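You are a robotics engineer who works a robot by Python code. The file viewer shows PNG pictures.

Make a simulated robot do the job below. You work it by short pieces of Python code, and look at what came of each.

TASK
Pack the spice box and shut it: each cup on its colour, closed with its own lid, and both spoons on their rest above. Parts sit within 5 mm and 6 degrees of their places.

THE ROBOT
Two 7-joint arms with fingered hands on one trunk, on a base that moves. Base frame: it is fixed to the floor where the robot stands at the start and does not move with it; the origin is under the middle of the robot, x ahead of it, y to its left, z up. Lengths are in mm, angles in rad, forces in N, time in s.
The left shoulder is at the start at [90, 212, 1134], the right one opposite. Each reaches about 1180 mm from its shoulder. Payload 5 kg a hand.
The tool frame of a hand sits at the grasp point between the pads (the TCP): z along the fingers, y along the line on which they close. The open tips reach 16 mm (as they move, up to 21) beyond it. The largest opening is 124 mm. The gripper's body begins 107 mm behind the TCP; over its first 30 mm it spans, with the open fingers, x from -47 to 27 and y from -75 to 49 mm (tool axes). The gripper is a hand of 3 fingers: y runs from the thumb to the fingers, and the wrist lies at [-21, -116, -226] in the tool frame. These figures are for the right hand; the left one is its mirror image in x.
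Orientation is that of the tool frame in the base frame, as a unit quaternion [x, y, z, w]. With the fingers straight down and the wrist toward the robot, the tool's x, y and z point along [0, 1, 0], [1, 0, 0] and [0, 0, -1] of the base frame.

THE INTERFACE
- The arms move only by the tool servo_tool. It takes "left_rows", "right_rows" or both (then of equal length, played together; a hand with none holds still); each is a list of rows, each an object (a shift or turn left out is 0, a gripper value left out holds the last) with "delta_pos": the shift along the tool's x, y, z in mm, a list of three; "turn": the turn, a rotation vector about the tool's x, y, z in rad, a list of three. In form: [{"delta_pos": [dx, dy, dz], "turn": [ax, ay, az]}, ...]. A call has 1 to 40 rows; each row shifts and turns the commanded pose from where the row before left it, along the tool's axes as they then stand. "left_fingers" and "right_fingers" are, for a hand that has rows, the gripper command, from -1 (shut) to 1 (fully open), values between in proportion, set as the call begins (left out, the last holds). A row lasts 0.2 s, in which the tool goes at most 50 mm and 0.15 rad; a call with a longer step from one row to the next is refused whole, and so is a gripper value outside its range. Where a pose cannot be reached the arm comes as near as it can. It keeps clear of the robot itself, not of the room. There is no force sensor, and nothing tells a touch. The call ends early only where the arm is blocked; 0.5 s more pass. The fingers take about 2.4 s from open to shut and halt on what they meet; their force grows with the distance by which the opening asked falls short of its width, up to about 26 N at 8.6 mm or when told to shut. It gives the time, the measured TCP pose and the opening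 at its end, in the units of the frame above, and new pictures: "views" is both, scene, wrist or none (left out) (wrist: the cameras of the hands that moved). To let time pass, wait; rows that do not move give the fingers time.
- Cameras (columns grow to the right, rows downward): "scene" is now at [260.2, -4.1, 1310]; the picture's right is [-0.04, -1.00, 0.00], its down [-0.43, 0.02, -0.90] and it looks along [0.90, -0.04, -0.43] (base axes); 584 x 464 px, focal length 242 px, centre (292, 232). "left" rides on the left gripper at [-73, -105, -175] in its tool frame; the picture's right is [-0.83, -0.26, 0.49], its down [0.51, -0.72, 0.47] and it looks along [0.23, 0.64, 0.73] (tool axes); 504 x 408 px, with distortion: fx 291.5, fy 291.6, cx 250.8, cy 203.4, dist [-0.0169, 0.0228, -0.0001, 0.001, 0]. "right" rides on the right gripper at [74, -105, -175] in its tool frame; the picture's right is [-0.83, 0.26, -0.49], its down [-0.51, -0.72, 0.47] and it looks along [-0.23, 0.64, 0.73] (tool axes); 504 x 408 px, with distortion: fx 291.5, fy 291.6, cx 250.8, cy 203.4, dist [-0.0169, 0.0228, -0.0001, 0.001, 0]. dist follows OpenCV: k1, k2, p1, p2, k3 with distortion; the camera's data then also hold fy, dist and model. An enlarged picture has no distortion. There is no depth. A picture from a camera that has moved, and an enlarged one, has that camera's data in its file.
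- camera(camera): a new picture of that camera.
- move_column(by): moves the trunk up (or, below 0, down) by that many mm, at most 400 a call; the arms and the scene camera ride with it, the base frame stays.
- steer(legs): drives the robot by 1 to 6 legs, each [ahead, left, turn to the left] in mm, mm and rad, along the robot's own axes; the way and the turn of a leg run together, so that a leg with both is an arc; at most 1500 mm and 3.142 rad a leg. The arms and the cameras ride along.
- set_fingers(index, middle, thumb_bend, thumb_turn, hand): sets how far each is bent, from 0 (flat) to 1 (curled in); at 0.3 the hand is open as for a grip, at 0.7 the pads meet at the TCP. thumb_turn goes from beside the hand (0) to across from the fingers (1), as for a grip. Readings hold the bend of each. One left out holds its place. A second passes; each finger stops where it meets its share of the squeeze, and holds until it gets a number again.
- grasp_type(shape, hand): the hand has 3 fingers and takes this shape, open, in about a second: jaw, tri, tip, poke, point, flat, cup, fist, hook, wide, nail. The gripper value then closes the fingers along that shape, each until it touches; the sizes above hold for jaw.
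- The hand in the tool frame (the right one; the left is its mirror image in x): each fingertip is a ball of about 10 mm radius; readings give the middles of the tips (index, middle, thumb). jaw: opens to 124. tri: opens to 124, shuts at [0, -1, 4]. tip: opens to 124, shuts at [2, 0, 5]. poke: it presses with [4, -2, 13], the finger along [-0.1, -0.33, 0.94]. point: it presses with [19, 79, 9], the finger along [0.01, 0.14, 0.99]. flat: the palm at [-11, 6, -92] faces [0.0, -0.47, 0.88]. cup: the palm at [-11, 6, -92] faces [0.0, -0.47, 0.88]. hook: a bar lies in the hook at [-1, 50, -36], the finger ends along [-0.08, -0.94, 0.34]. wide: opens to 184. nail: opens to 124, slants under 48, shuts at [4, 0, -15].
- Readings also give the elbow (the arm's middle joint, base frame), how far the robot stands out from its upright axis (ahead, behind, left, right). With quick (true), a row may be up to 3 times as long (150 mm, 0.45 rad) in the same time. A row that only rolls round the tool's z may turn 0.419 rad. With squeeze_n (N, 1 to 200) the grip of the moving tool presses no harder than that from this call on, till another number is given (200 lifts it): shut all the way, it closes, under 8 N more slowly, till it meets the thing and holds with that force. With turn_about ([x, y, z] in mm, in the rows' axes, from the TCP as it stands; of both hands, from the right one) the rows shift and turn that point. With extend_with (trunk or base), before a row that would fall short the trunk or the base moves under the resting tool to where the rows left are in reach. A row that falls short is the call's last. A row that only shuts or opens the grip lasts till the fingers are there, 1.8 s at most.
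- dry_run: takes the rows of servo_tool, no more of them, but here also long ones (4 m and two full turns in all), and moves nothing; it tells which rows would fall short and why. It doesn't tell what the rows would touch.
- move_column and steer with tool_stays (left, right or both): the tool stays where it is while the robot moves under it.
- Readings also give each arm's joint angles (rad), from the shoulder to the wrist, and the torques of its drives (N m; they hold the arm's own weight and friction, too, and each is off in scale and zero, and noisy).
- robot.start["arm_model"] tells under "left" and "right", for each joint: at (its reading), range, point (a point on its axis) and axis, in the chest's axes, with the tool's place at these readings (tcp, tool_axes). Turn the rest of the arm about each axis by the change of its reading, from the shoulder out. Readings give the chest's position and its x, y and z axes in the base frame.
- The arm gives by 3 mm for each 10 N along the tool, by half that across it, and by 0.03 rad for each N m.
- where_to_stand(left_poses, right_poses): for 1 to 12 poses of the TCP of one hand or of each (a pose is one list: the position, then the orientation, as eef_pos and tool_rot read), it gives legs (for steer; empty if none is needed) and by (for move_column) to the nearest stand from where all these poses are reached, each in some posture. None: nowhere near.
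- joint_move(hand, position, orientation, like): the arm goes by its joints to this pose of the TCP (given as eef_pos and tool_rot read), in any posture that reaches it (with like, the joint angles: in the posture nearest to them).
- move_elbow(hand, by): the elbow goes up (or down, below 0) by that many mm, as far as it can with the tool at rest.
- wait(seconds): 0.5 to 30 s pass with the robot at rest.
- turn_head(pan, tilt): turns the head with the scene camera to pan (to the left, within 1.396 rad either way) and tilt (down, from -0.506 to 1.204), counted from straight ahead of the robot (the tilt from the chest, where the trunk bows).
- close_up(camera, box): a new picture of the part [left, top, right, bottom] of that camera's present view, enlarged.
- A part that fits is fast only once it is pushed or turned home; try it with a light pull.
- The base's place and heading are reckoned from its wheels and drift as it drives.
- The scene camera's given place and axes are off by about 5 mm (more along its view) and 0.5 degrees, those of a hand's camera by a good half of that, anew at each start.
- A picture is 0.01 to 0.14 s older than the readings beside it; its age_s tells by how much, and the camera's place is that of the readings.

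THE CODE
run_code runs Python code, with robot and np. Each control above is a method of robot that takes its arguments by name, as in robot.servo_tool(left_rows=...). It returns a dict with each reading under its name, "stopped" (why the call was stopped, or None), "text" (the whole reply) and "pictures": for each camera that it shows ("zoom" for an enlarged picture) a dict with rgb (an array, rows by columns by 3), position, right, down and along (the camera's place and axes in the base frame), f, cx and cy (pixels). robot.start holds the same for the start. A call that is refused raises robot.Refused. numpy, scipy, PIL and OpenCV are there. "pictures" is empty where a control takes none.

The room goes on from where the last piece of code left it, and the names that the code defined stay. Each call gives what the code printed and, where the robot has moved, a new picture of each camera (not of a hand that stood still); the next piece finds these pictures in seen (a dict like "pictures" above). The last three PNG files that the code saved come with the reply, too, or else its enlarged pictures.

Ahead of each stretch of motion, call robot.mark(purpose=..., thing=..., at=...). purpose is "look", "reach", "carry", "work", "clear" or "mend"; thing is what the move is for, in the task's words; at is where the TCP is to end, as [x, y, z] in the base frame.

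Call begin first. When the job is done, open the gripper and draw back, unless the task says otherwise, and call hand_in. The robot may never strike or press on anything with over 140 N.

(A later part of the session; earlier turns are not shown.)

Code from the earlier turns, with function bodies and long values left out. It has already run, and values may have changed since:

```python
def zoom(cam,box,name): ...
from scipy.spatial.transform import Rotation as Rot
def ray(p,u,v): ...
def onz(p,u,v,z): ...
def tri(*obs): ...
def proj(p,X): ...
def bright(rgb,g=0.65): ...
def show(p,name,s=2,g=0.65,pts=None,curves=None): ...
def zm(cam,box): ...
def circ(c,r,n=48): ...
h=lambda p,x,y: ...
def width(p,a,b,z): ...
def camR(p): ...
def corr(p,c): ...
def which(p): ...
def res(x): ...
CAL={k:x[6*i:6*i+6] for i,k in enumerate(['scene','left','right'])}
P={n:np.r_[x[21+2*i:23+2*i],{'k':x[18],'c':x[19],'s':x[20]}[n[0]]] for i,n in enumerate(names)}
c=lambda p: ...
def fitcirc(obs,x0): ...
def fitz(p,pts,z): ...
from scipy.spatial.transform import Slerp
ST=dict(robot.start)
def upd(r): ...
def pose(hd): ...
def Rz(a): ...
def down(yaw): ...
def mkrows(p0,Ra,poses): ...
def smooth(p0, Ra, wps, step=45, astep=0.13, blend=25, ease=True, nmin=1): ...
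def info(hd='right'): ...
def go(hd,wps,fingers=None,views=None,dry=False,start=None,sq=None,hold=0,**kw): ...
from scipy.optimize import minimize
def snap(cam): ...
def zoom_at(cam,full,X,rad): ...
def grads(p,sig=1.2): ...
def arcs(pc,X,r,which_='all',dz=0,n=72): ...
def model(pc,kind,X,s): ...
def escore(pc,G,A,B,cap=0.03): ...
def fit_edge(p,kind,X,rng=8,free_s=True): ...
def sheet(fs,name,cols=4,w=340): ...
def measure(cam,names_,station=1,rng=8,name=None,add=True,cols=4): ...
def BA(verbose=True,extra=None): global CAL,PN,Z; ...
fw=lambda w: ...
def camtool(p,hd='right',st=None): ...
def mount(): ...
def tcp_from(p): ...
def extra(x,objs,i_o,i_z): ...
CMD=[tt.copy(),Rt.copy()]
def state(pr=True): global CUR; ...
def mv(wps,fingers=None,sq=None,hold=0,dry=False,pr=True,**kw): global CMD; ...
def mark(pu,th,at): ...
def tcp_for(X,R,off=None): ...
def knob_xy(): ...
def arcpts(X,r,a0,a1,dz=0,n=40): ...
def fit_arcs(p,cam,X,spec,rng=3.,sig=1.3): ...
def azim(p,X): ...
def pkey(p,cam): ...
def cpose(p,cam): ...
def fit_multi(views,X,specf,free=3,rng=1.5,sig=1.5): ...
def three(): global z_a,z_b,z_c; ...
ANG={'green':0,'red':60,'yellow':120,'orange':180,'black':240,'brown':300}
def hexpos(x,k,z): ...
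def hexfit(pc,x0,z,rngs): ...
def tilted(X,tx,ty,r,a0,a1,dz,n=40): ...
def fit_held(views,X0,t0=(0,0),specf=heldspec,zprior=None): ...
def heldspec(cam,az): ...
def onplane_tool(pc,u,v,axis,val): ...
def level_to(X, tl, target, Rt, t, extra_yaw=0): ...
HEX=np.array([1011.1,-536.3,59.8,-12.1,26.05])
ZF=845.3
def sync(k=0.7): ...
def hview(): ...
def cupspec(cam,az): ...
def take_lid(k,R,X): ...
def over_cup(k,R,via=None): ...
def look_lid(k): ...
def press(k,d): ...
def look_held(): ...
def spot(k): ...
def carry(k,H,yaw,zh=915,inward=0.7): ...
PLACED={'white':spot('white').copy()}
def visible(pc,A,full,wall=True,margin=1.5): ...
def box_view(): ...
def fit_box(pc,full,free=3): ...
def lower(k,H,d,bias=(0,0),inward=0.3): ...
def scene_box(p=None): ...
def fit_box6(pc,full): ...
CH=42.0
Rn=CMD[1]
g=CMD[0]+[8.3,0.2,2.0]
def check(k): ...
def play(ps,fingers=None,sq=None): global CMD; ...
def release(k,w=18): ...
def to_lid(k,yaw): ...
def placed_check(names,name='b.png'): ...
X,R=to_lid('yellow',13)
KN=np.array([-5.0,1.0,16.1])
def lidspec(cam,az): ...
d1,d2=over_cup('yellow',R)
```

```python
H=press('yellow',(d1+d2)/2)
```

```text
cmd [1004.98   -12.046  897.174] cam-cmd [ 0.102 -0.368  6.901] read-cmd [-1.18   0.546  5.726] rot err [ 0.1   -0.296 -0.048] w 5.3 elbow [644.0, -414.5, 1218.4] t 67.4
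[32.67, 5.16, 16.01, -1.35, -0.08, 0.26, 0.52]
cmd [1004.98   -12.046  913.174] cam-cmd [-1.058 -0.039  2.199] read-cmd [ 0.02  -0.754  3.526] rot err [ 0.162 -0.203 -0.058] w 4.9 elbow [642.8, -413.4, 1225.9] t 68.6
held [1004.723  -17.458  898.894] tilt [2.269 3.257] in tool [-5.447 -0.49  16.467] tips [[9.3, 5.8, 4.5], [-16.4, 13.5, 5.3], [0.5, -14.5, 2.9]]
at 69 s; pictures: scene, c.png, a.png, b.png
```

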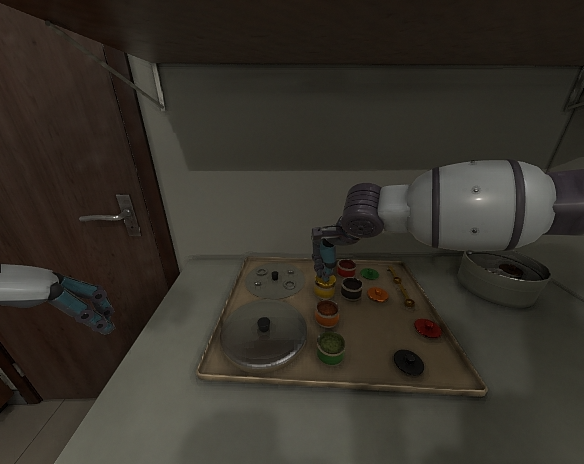

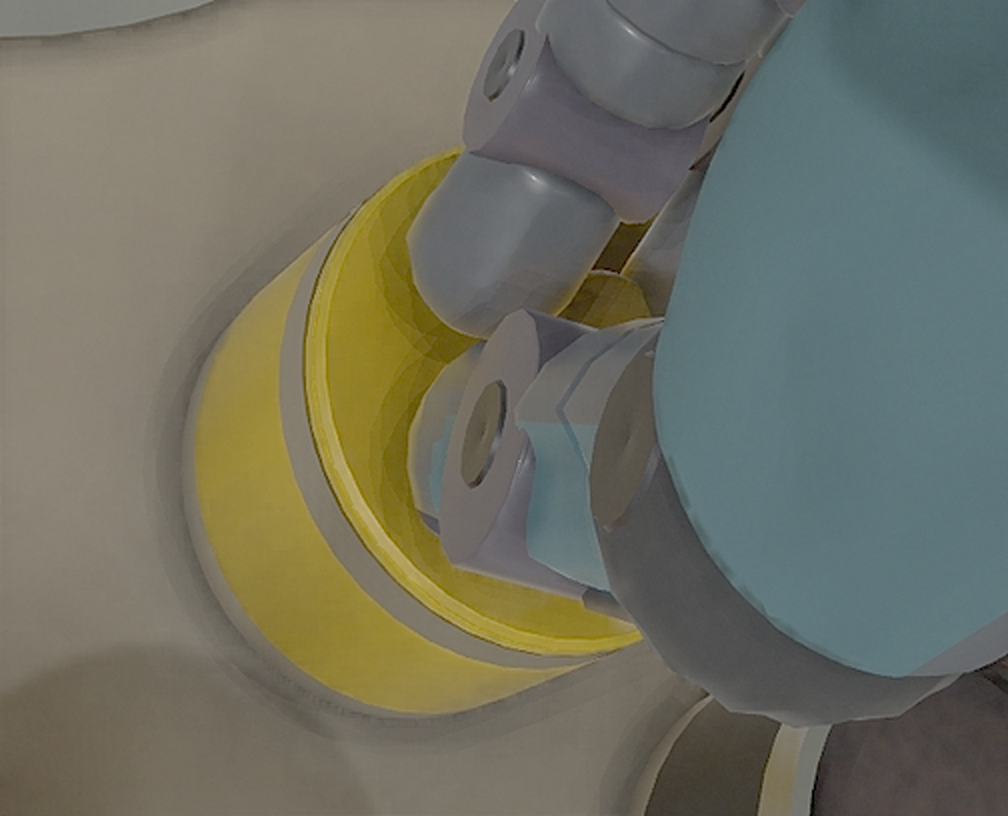

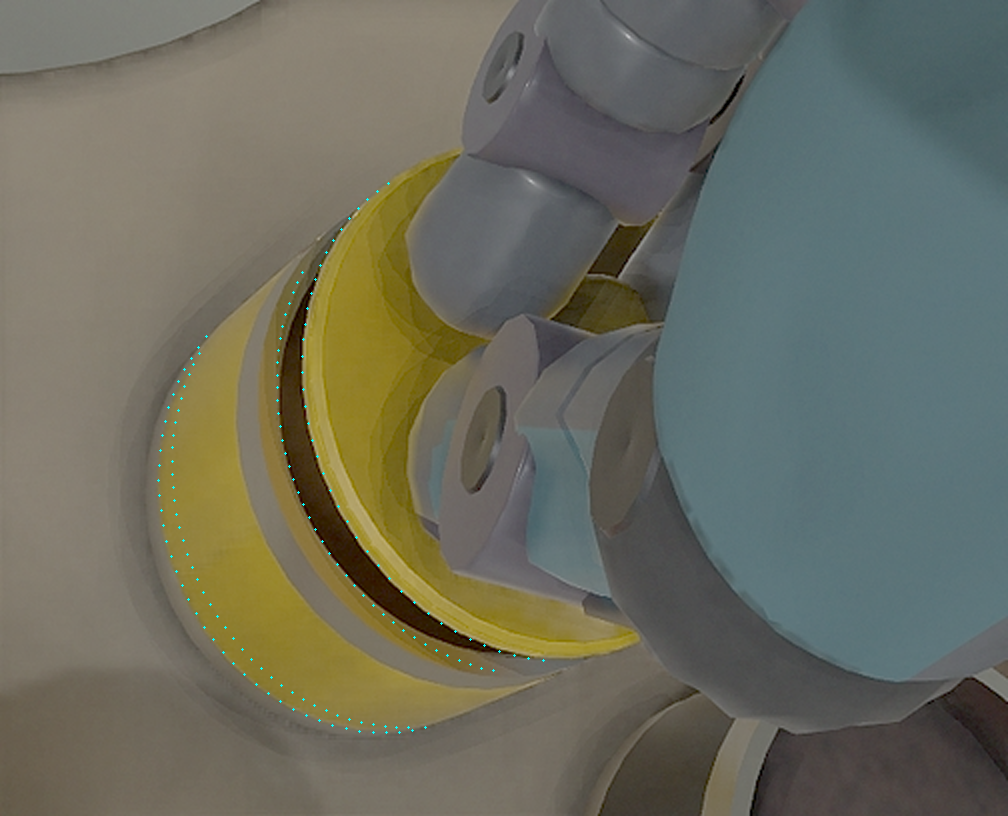

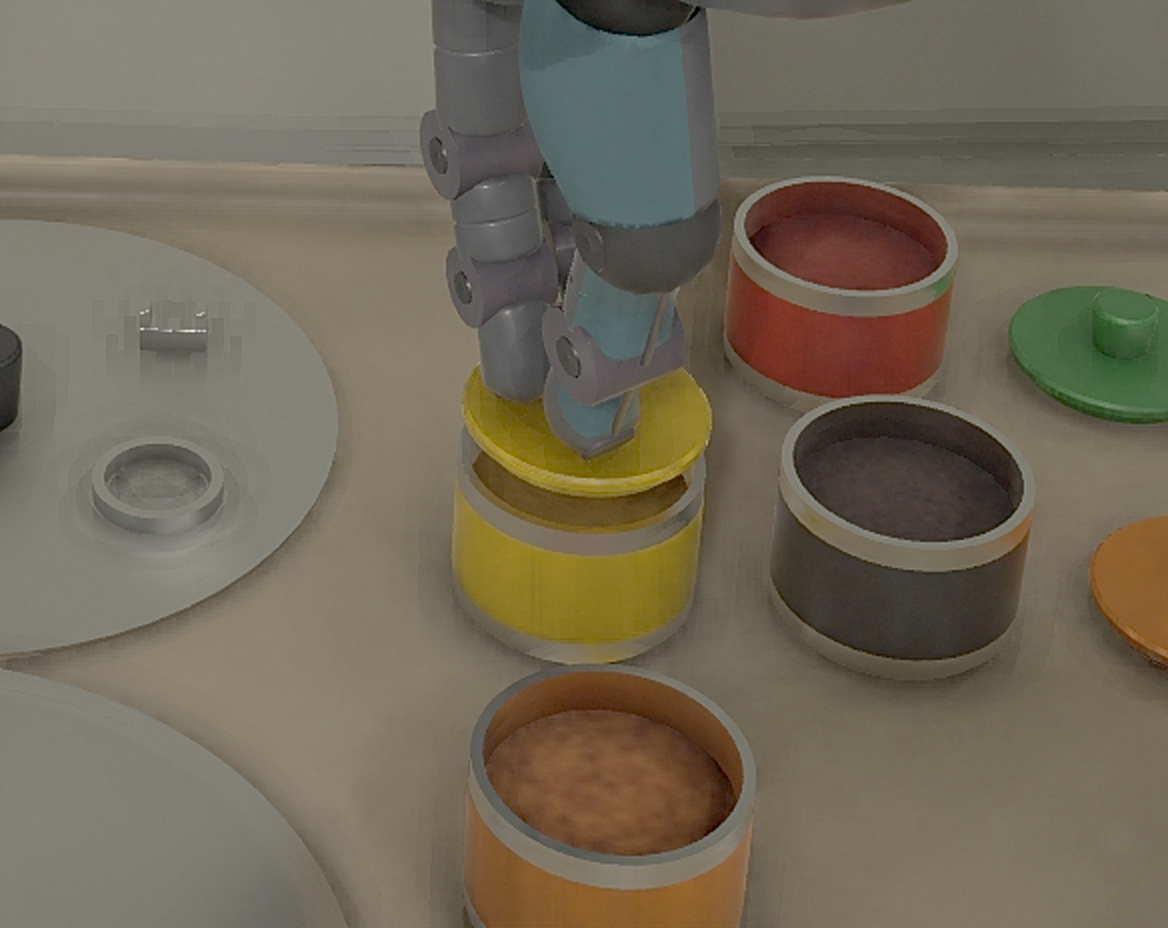

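```python
def press(k,d,over=9.5):
    R=CMD[1];s=CMD[0]-[d[0],d[1],d[2]-2.4]
    mark('work','press the '+k+' lid home and try it with a light pull',s-[0,0,over])
    mv([(s+[0,0,7],R),(s-[0,0,over],R)],step=4,blend=2,hold=2);print(ST['right_joint torques'])
    ph=hview();show(ph,'c.png',g=.5)
    mv([(s+[0,0,9],R)],step=4.5,ease=False)
    return look_held()
print(ST['right_joint torques'])
sync();d1,d2=look_lid('yellow')
H=press('yellow',(d1+d2)/2);print(ST['right_joint torques'])
```

```text
[37.56, 4.44, 20.48, -1.48, -0.62, 0.54, 0.64]
hand cam: lid [1005.479  -17.81   899.066] in tool [-5.959  0.169 16.296] cup [1006.088  -17.494  885.124] lid-cup [-0.609 -0.316 13.942]
scene: lid [1006.645  -17.568  899.066] cup [1007.076  -17.01   885.124] lid-cup [-0.432 -0.558 13.942]
cmd [1005.061  -11.837  894.043] cam-cmd [-0.533  0.996  6.589] read-cmd [-0.661  0.537  9.057] rot err [0.196 0.051 0.074] w 5.9 elbow [647.9, -409.2, 1223.1] t 70.7
[27.49, 6.88, 13.18, 0.39, 0.23, 0.04, 0.55]
cmd [1005.061  -11.837  912.543] cam-cmd [ 0.542  0.085 -0.297] read-cmd [ 0.239 -0.163 -0.243] rot err [ 0.185 -0.    -0.007] w 5.0 elbow [640.8, -412.8, 1229.9] t 72.0
held [1007.556  -17.142  895.905] tilt [ 1.976 -0.888] in tool [-5.758  0.648 16.318] tips [[7.9, 5.7, 4.0], [-15.6, 14.3, 4.7], [0.5, -14.5, 2.9]]
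[38.12, 4.55, 21.28, -2.4, -0.6, 0.53, 0.51]
at 72 s; pictures: scene, c.png, a.png, b.png
```

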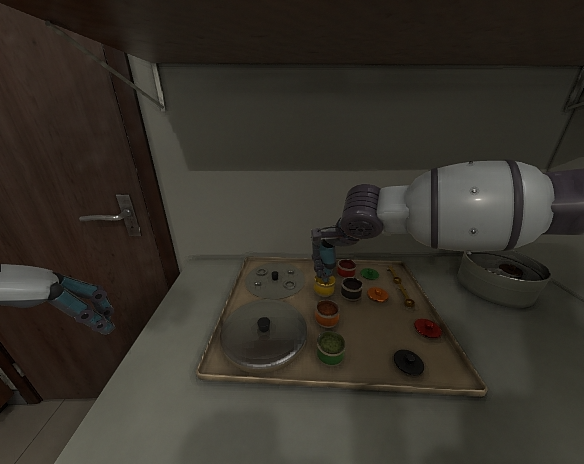

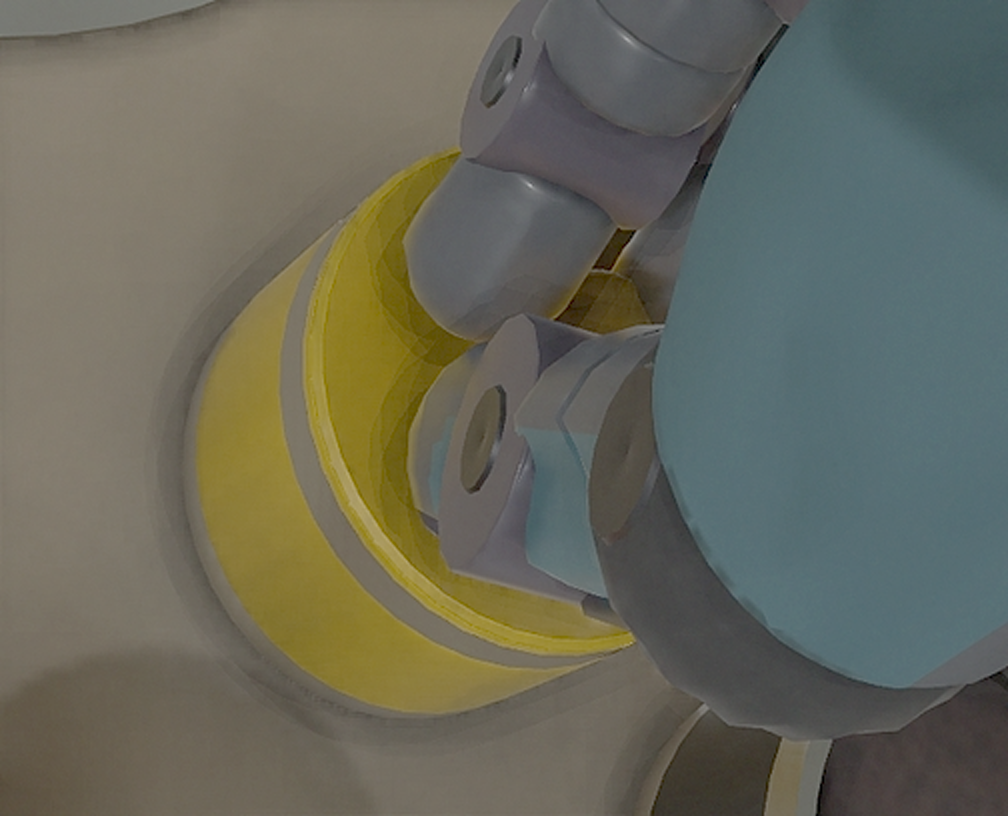

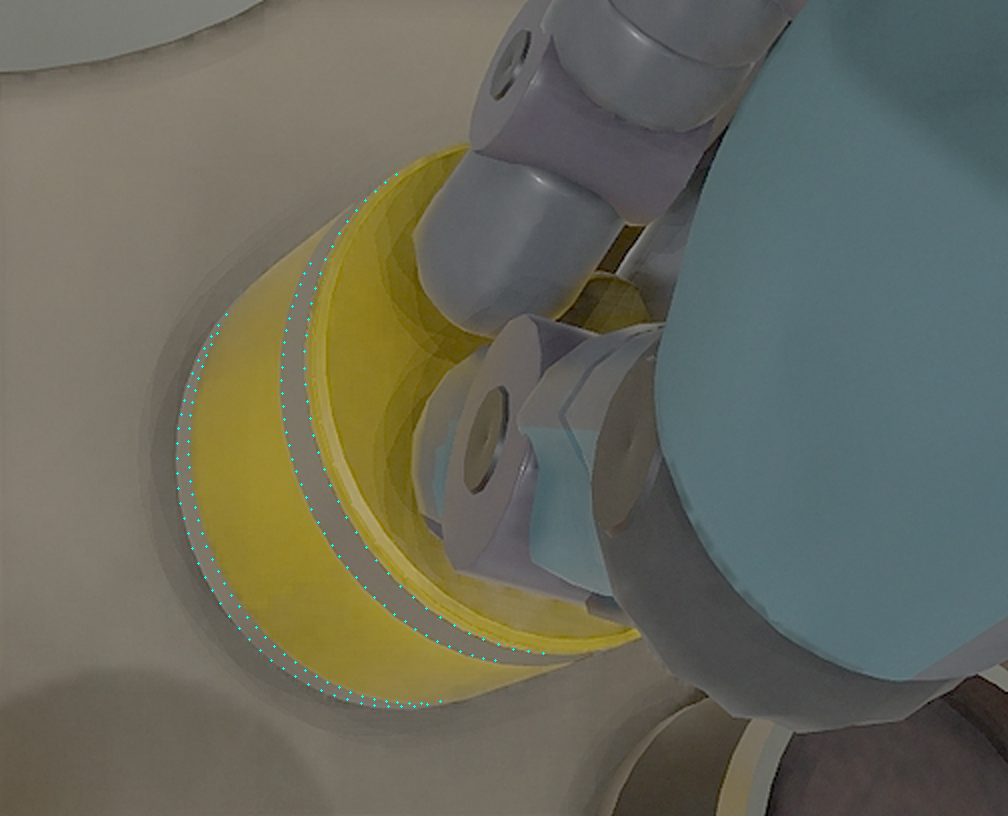

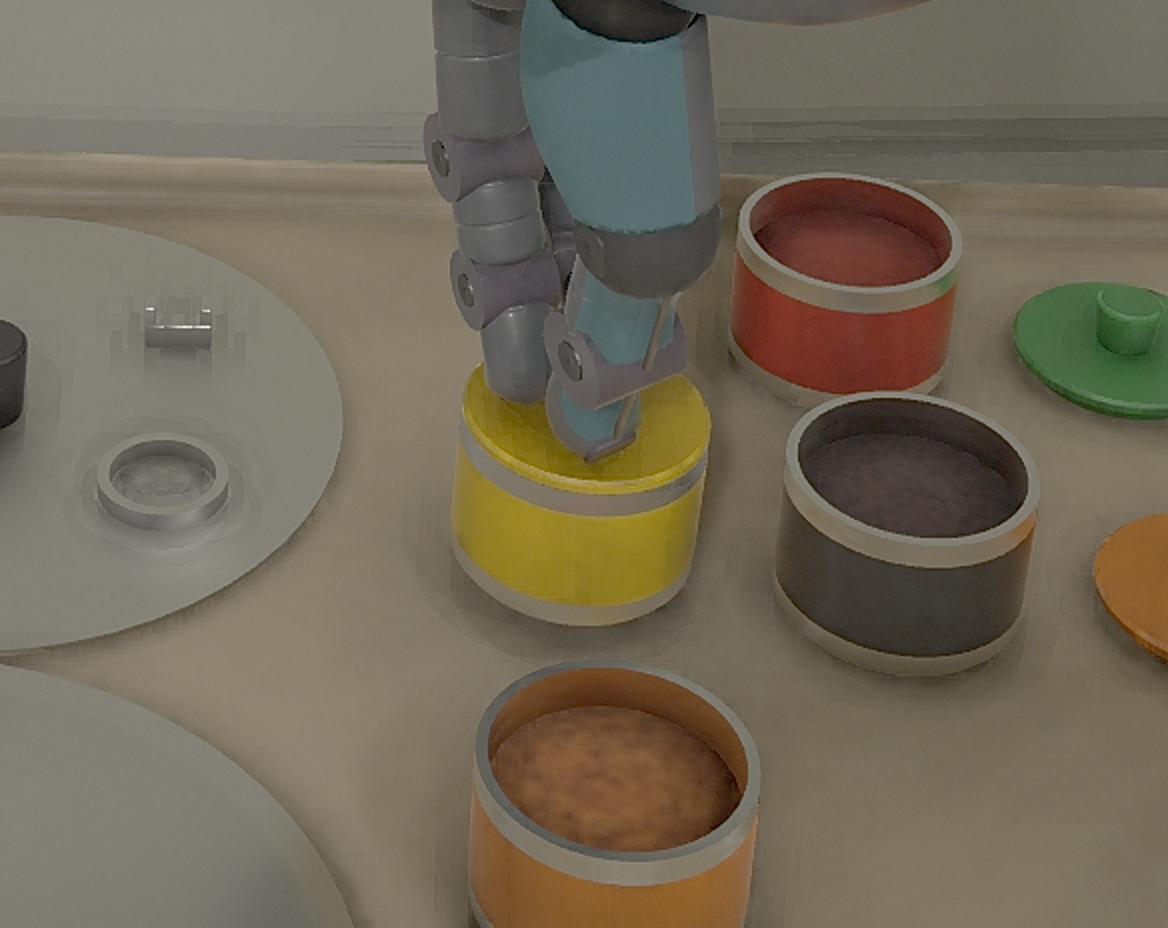

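```python
def carry(k,H,yaw,zh=912,bias=(0,0),inward=0.7):
    X,tl,t,Rt=H;off=Rt.T@(X-t)
    y0=np.degrees(np.arctan2(CMD[1][1,1],CMD[1][0,1]))
    Rn=Rz(yaw-y0)@Rot.from_rotvec([tl[0],tl[1],0]).inv().as_matrix()@CMD[1]
    s=spot(k);d=s-spot('white');s=s-inward*d/np.linalg.norm(d)+[*bias,0]
    g=s+[0,0,zh-ZF+CH]-Rn@off
    a=CMD[0].copy();a[2]=978;b=g.copy();b[2]=1010
    f=min(.5,(-330-a[1])/(b[1]-a[1]));mid=a+(b-a)*f;mid[2]=1010
    Rm=Slerp([0,1],Rot.from_matrix([CMD[1],Rn]))(f).as_matrix()
    mark('carry',k+' cup',g-[0,0,zh-ZF])
    mv([(a,CMD[1]),(mid,Rm),(b,Rn),(g,Rn)],step=34,blend=22);print(ST['stands out'])
RINGS=[(90.4,902.5),(93.4,903.3),(95.6,930.3)]
def fit_box6(pc,full,rot=True):
    L=[arcpts(spot(k),HEX[4],0,355,0,60) for k in ANG if k not in PLACED]+[arcpts(np.r_[HEX[:2],z],r,0,358,0,150) for r,z in RINGS]
    A=np.vstack([a for a,b in L]);B=np.vstack([b for a,b in L]);ok=visible(pc,A,full);A=A[ok];B=B[ok];c0=spot('white')
    T=lambda x,A:Rot.from_rotvec(x[3:]/80).apply(A-c0)+c0+x[:3]
    best=None;GG={s:grads(pc,s) for s in(3.,1.1)};rs=np.random.RandomState(1)
    pri=lambda x:1e-3*((x[2]/1.2)**2+(x[3]/.25)**2+(x[4]/.25)**2+(x[5]/.7)**2)
    for it in range(5):
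        x=np.r_[rs.randn(2)*1.3*(it>0),0,0,0,0.]
        for sig in(3.,1.1):
            o=minimize(lambda x:-escore(pc,GG[sig],T(x,A),T(x,B))+pri(x),x,method='Nelder-Mead',options=dict(initial_simplex=np.vstack([x,x+.5*np.eye(6)]),xatol=.02,fatol=1e-6,maxiter=1500));x=o.x
        if best is None or o.fun<best.fun: best=o
    x=best.x;return x[:3],np.degrees(x[3:]/80),T(x,A)
sync();carry('yellow',H,10)
H,d,rot=check('yellow')
```

```text
cmd [ 993.041 -476.836  970.163] cam-cmd [ 0.294 -0.984 -0.294] read-cmd [ 0.159 -0.664 -0.663] rot err [-0.243 -0.056  0.188] w 5.7 elbow [442.2, -554.9, 1181.4] t 76.3
[863.0, 290.0, 774.0, 739.0]
held [ 995.052 -483.829  953.731] tilt [-0.785 -0.125] in tool [-5.699  0.955 16.312] tips [[8.0, 4.4, 3.7], [-15.6, 14.3, 4.7], [-0.1, -13.0, 3.0]]
box [ 0.624 -0.499 -0.053] [ 0.243  0.151 -0.289] 251
top-spot [  0.221  -1.099 108.484] bottom-spot [ 0.312 -1.675 66.488]
at 76 s; pictures: scene, right, a.png, b.png, c.png
```

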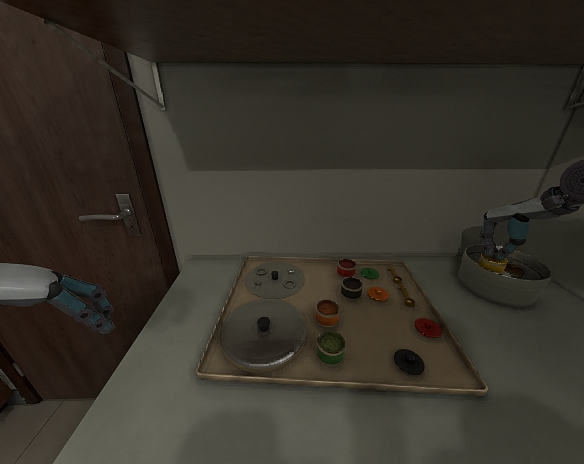

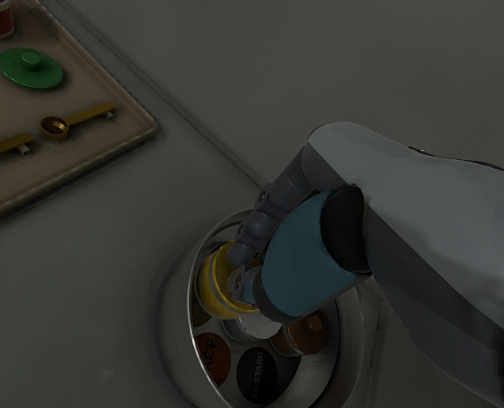

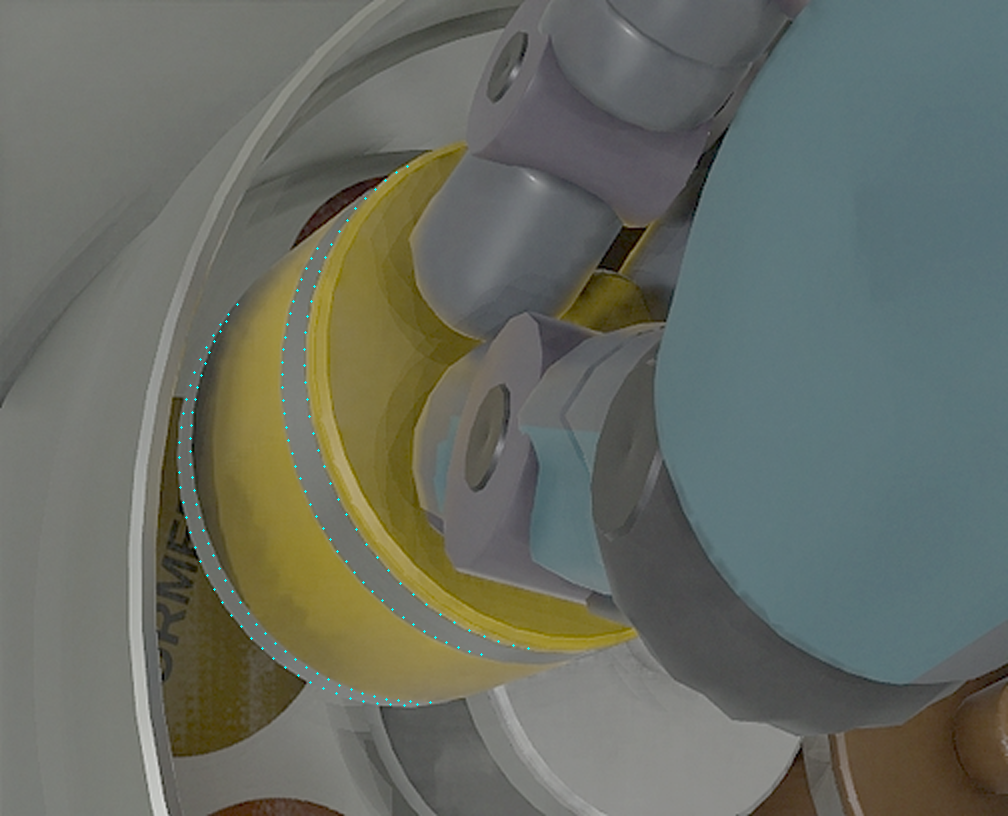

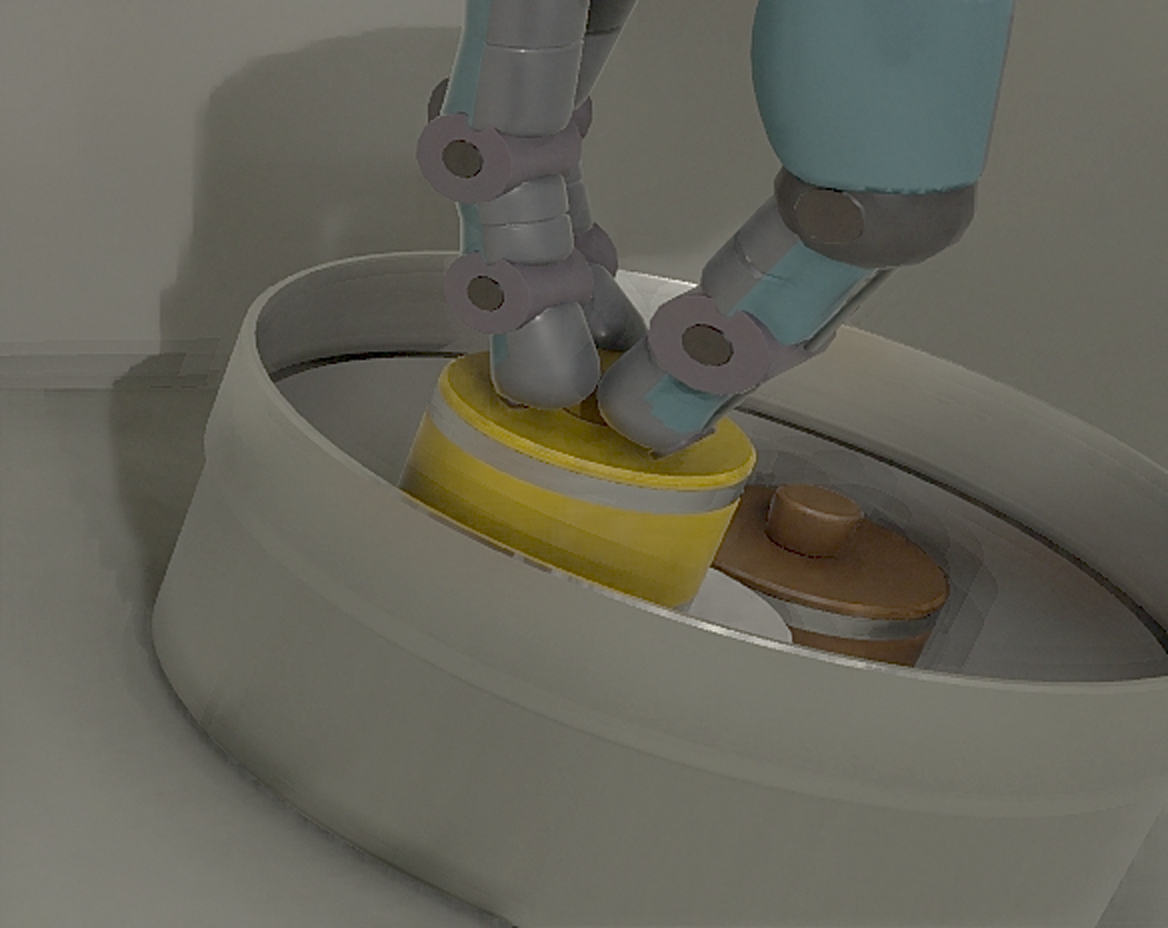

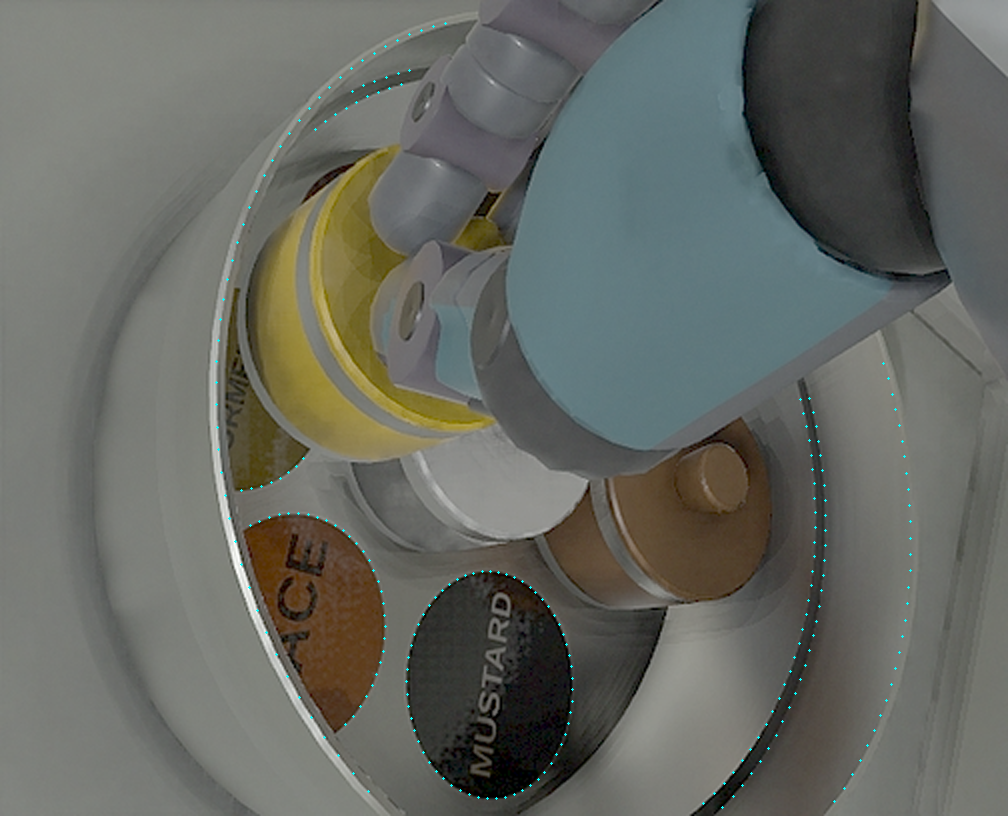

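```python
RINGS=[(90.4,902.5),(93.4,903.3),(96.4,930.3)]
def lower(k,H,d,bias=(0,0),out=0.0):
    X,tl,t,Rt=H
    s=spot(k);u=s-spot('white');s=s+out*u/np.linalg.norm(u)+d+[bias[0],bias[1],CH-0.3]
    g,Rn=level_to(X,tl*0.8,s,Rt,t)
    mark('carry',k+' cup',g)
    h=CMD[0][2]-g[2]
    mv([(g+[0,0,h-6],Rn),(g+[0,0,12],Rn),(g,Rn)],step=8,blend=3,hold=1)
    return check(k)
H,d,rot=lower('yellow',H,d,out=0.4)
```

```text
cmd [ 992.72  -475.536  903.447] cam-cmd [ 0.759  0.348 -1.481] read-cmd [ 1.48  -0.364 -1.347] rot err [-0.088 -0.253  0.216] w 6.3 elbow [449.3, -553.8, 1171.3] t 78.7
held [ 991.287 -480.358  885.695] tilt [ 7.07  24.111] in tool [-4.393 -2.811 16.404] tips [[8.0, 4.4, 3.7], [-16.4, 12.5, 4.1], [-0.3, -13.9, 2.8]]
box [ 0.951  0.85  -1.194] [ 0.145 -0.006 -0.381] 136
top-spot [-3.87   1.023 41.589] bottom-spot [-20.984   6.041   3.563]
at 79 s; pictures: scene, right, a.png, b.png, c.png
```

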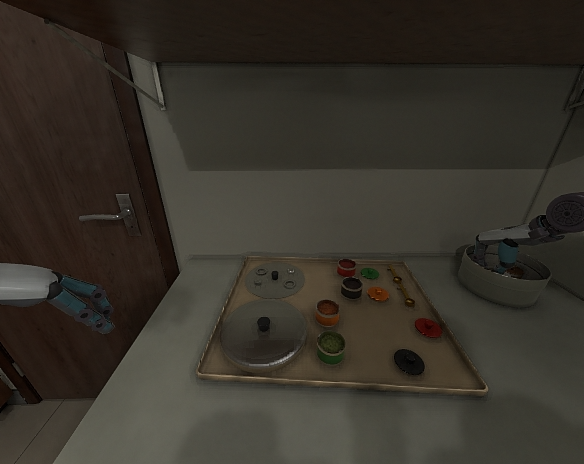

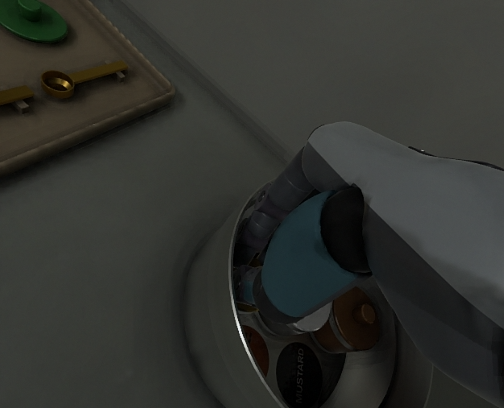

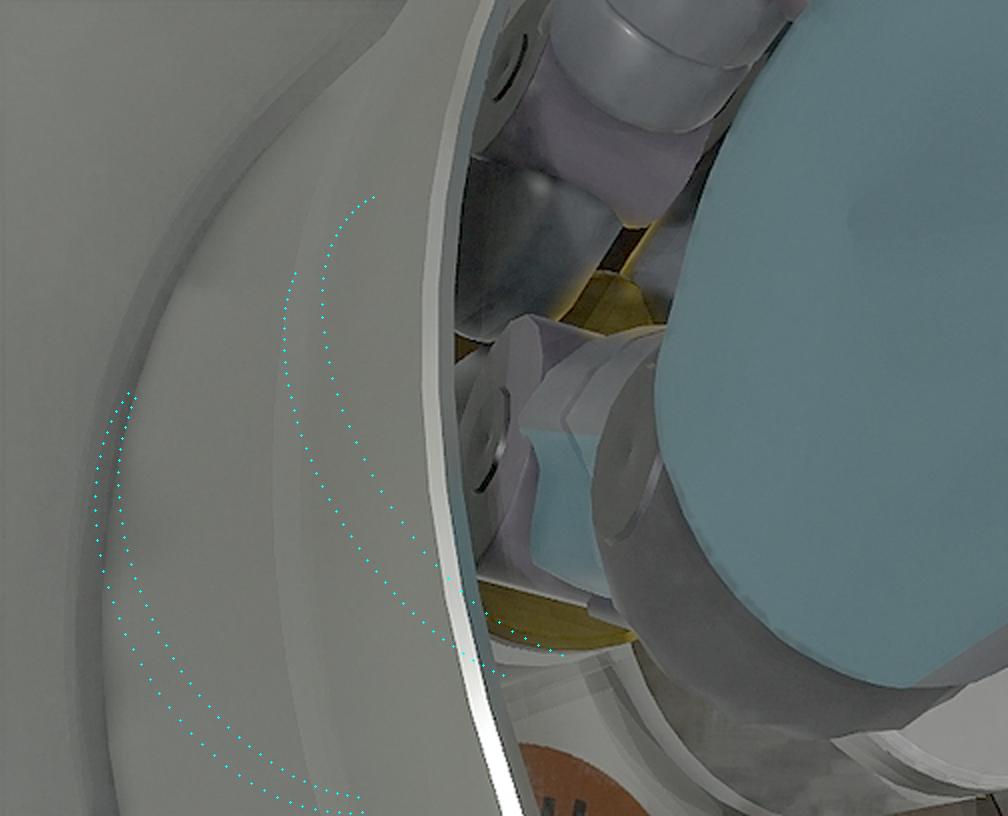

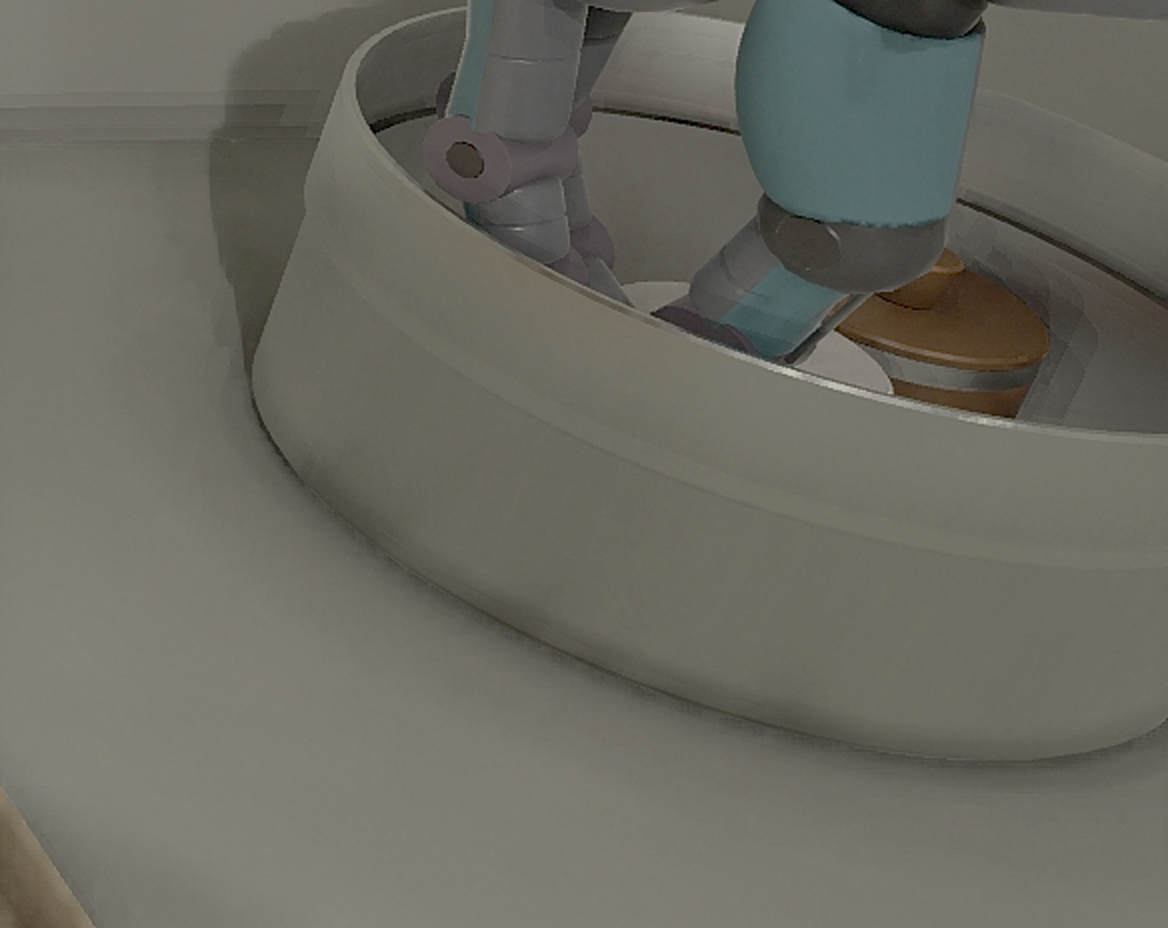

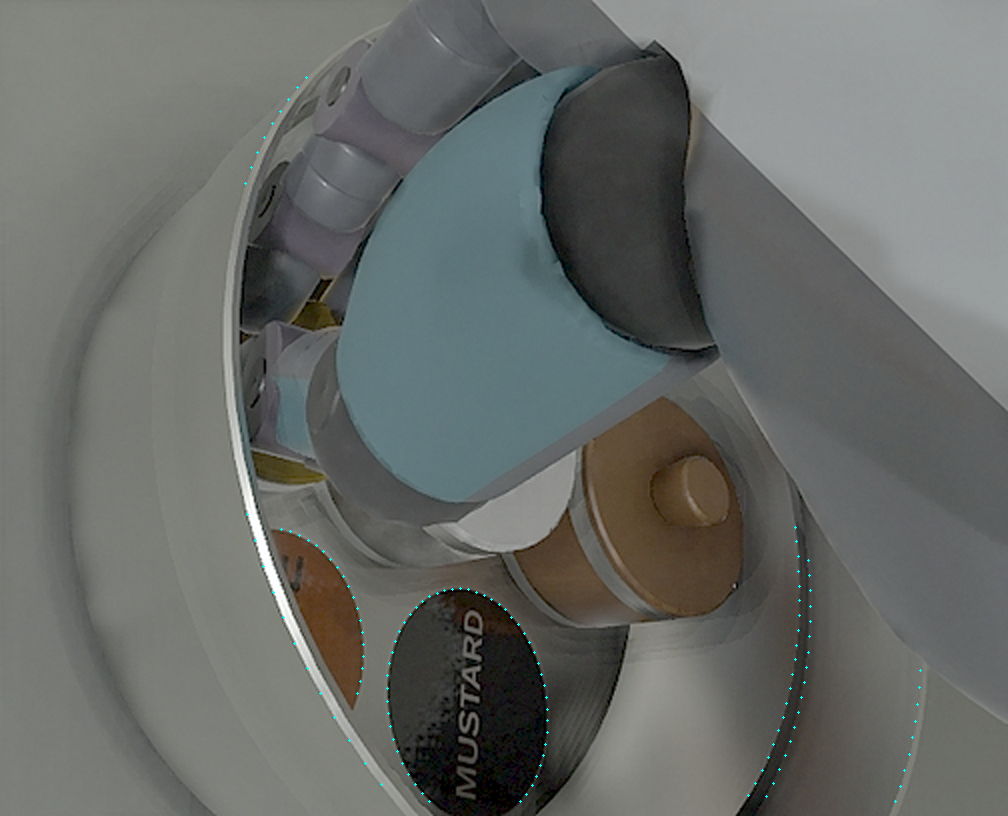

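```python
PLACED['yellow']=spot('yellow')+[.25,.65,0]
release('yellow cup',w=17)
z_a=zm('right',[150,200,400,408]);show(z_a,'b.png',g=.5)
X,R=to_lid('black',-20)
```

```text
cmd [ 992.72  -475.536  941.447] cam-cmd [-0.972 -1.325 -1.239] read-cmd [-0.12   0.036  1.253] rot err [-0.079 -0.098  0.245] w 14.9 elbow [445.1, -554.0, 1177.5] t 81.6
[[9.0, 18.0, 4.1], [-16.0, 19.3, 4.8], [0.1, -19.2, 3.9]]
cmd [ 778.747 -146.789  889.602] cam-cmd [-1.888 -1.009 -0.486] read-cmd [-1.747 -0.611 -1.202] rot err [-0.14   0.172  0.256] w 21.7 elbow [493.6, -530.3, 1192.2] t 84.7
black lid [ 776.685 -151.454  851.502] [-1.292  0.376  0.   ]
at 85 s; pictures: scene, right, b.png, a.png
```

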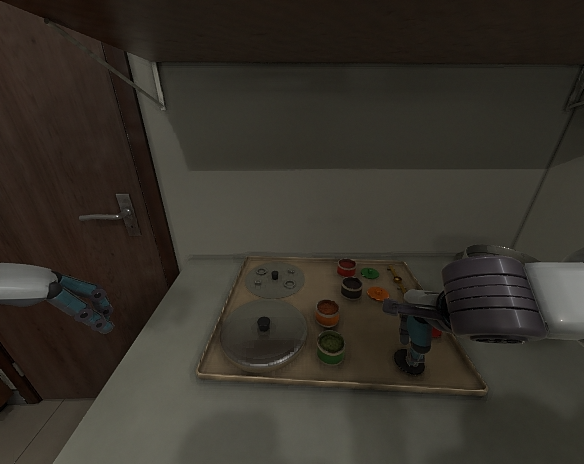

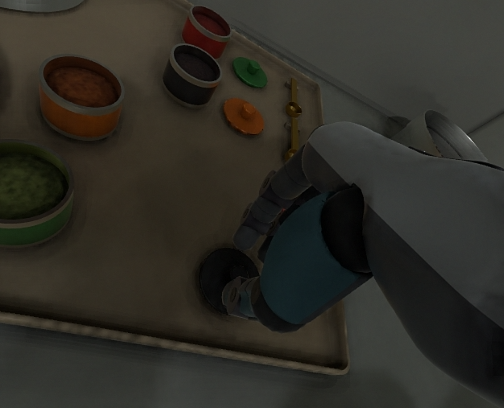

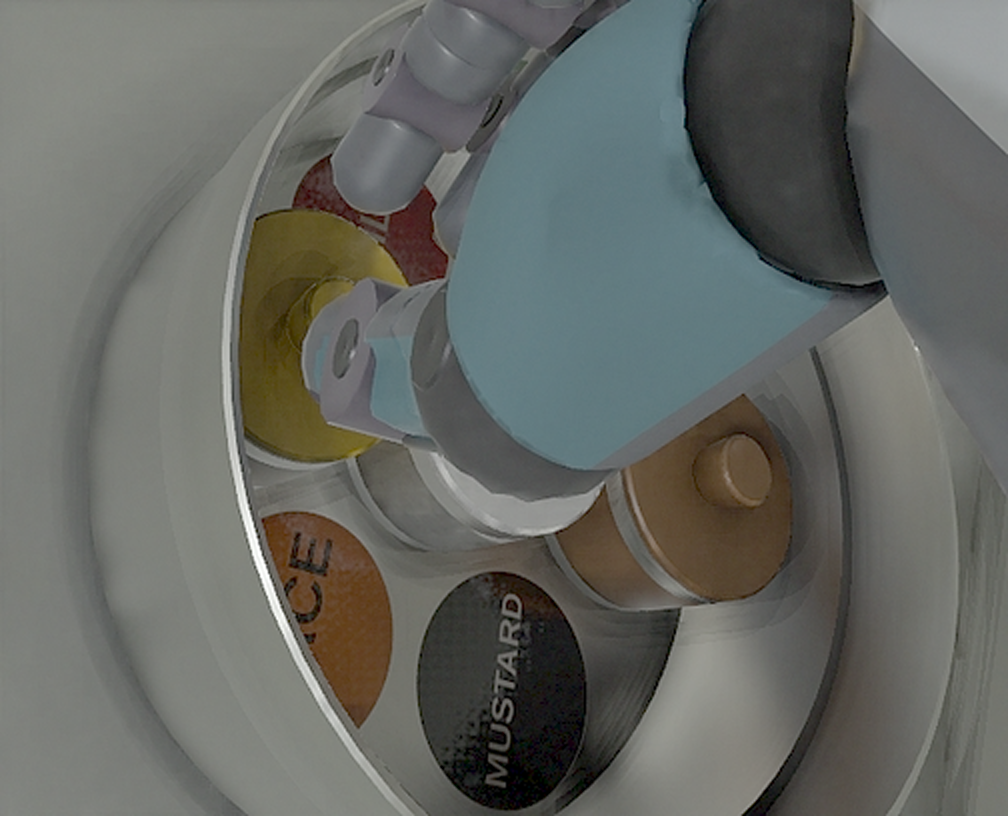

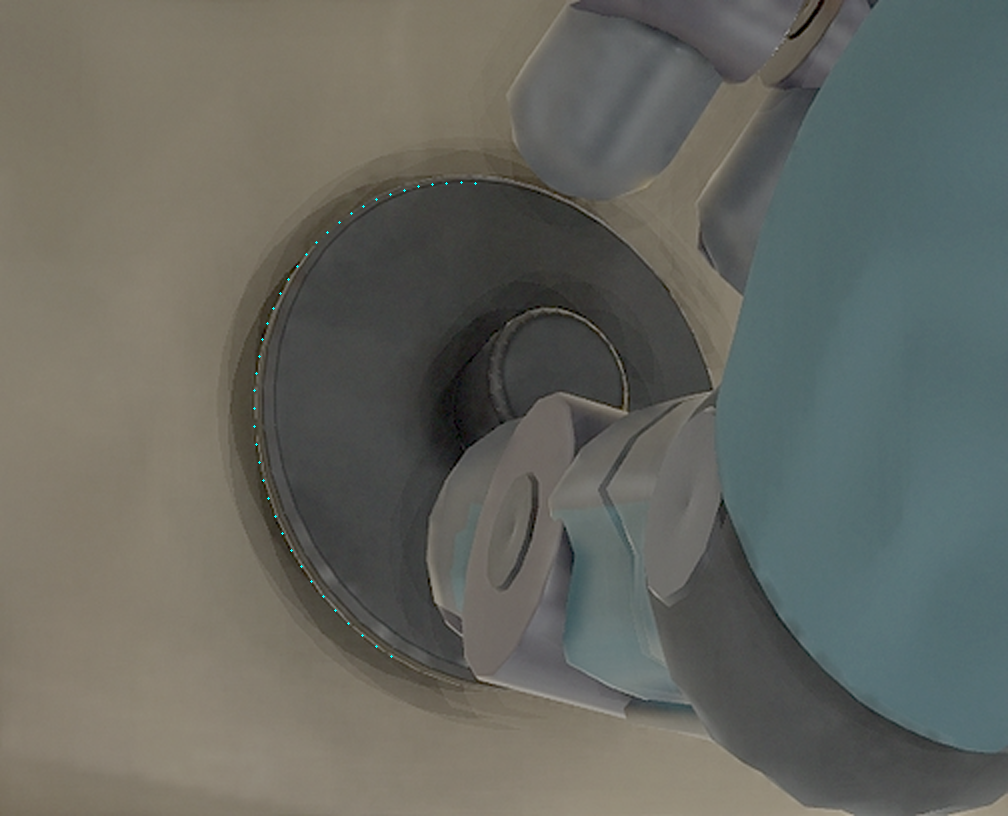

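```python
KN=np.array([-4.4,1.0,16.1])
sync();take_lid('black',R,X+[0.6,-0.2,0])
d1,d2=over_cup('black',R)
```

```text
cmd [ 778.456 -146.763  867.906] cam-cmd [ 0.58  -1.197  1.577] read-cmd [-0.156  0.163  1.094] rot err [-0.02   0.018  0.053] w 21.7 elbow [499.5, -530.5, 1185.7] t 85.8
cmd [ 778.456 -146.763  867.906] cam-cmd [ 0.48  -1.203  1.595] read-cmd [-0.156  0.063  1.094] rot err [-0.032  0.013  0.054] w 3.4 elbow [499.5, -530.5, 1185.7] t 87.1
[[8.2, 9.1, 5.5], [-14.8, 14.0, 6.4], [0.8, -12.5, 3.9]] (array([-5.4  ,  1.692]), np.float64(15.48704724265877))
cmd [997.991 -87.306 916.124] cam-cmd [1.744 1.471 1.924] read-cmd [1.209 0.206 2.176] rot err [ 0.067 -0.077  0.175] w 3.5 elbow [633.5, -423.8, 1222.3] t 90.2
hand cam: lid [998.668 -91.056 901.741] in tool [-5.299  0.753 16.3  ] cup [998.306 -91.222 885.124] lid-cup [ 0.362  0.165 16.617]
scene: lid [997.091 -92.263 901.741] cup [997.213 -92.412 885.124] lid-cup [-0.122  0.149 16.617]
at 90 s; pictures: scene, right, a.png, b.png
```

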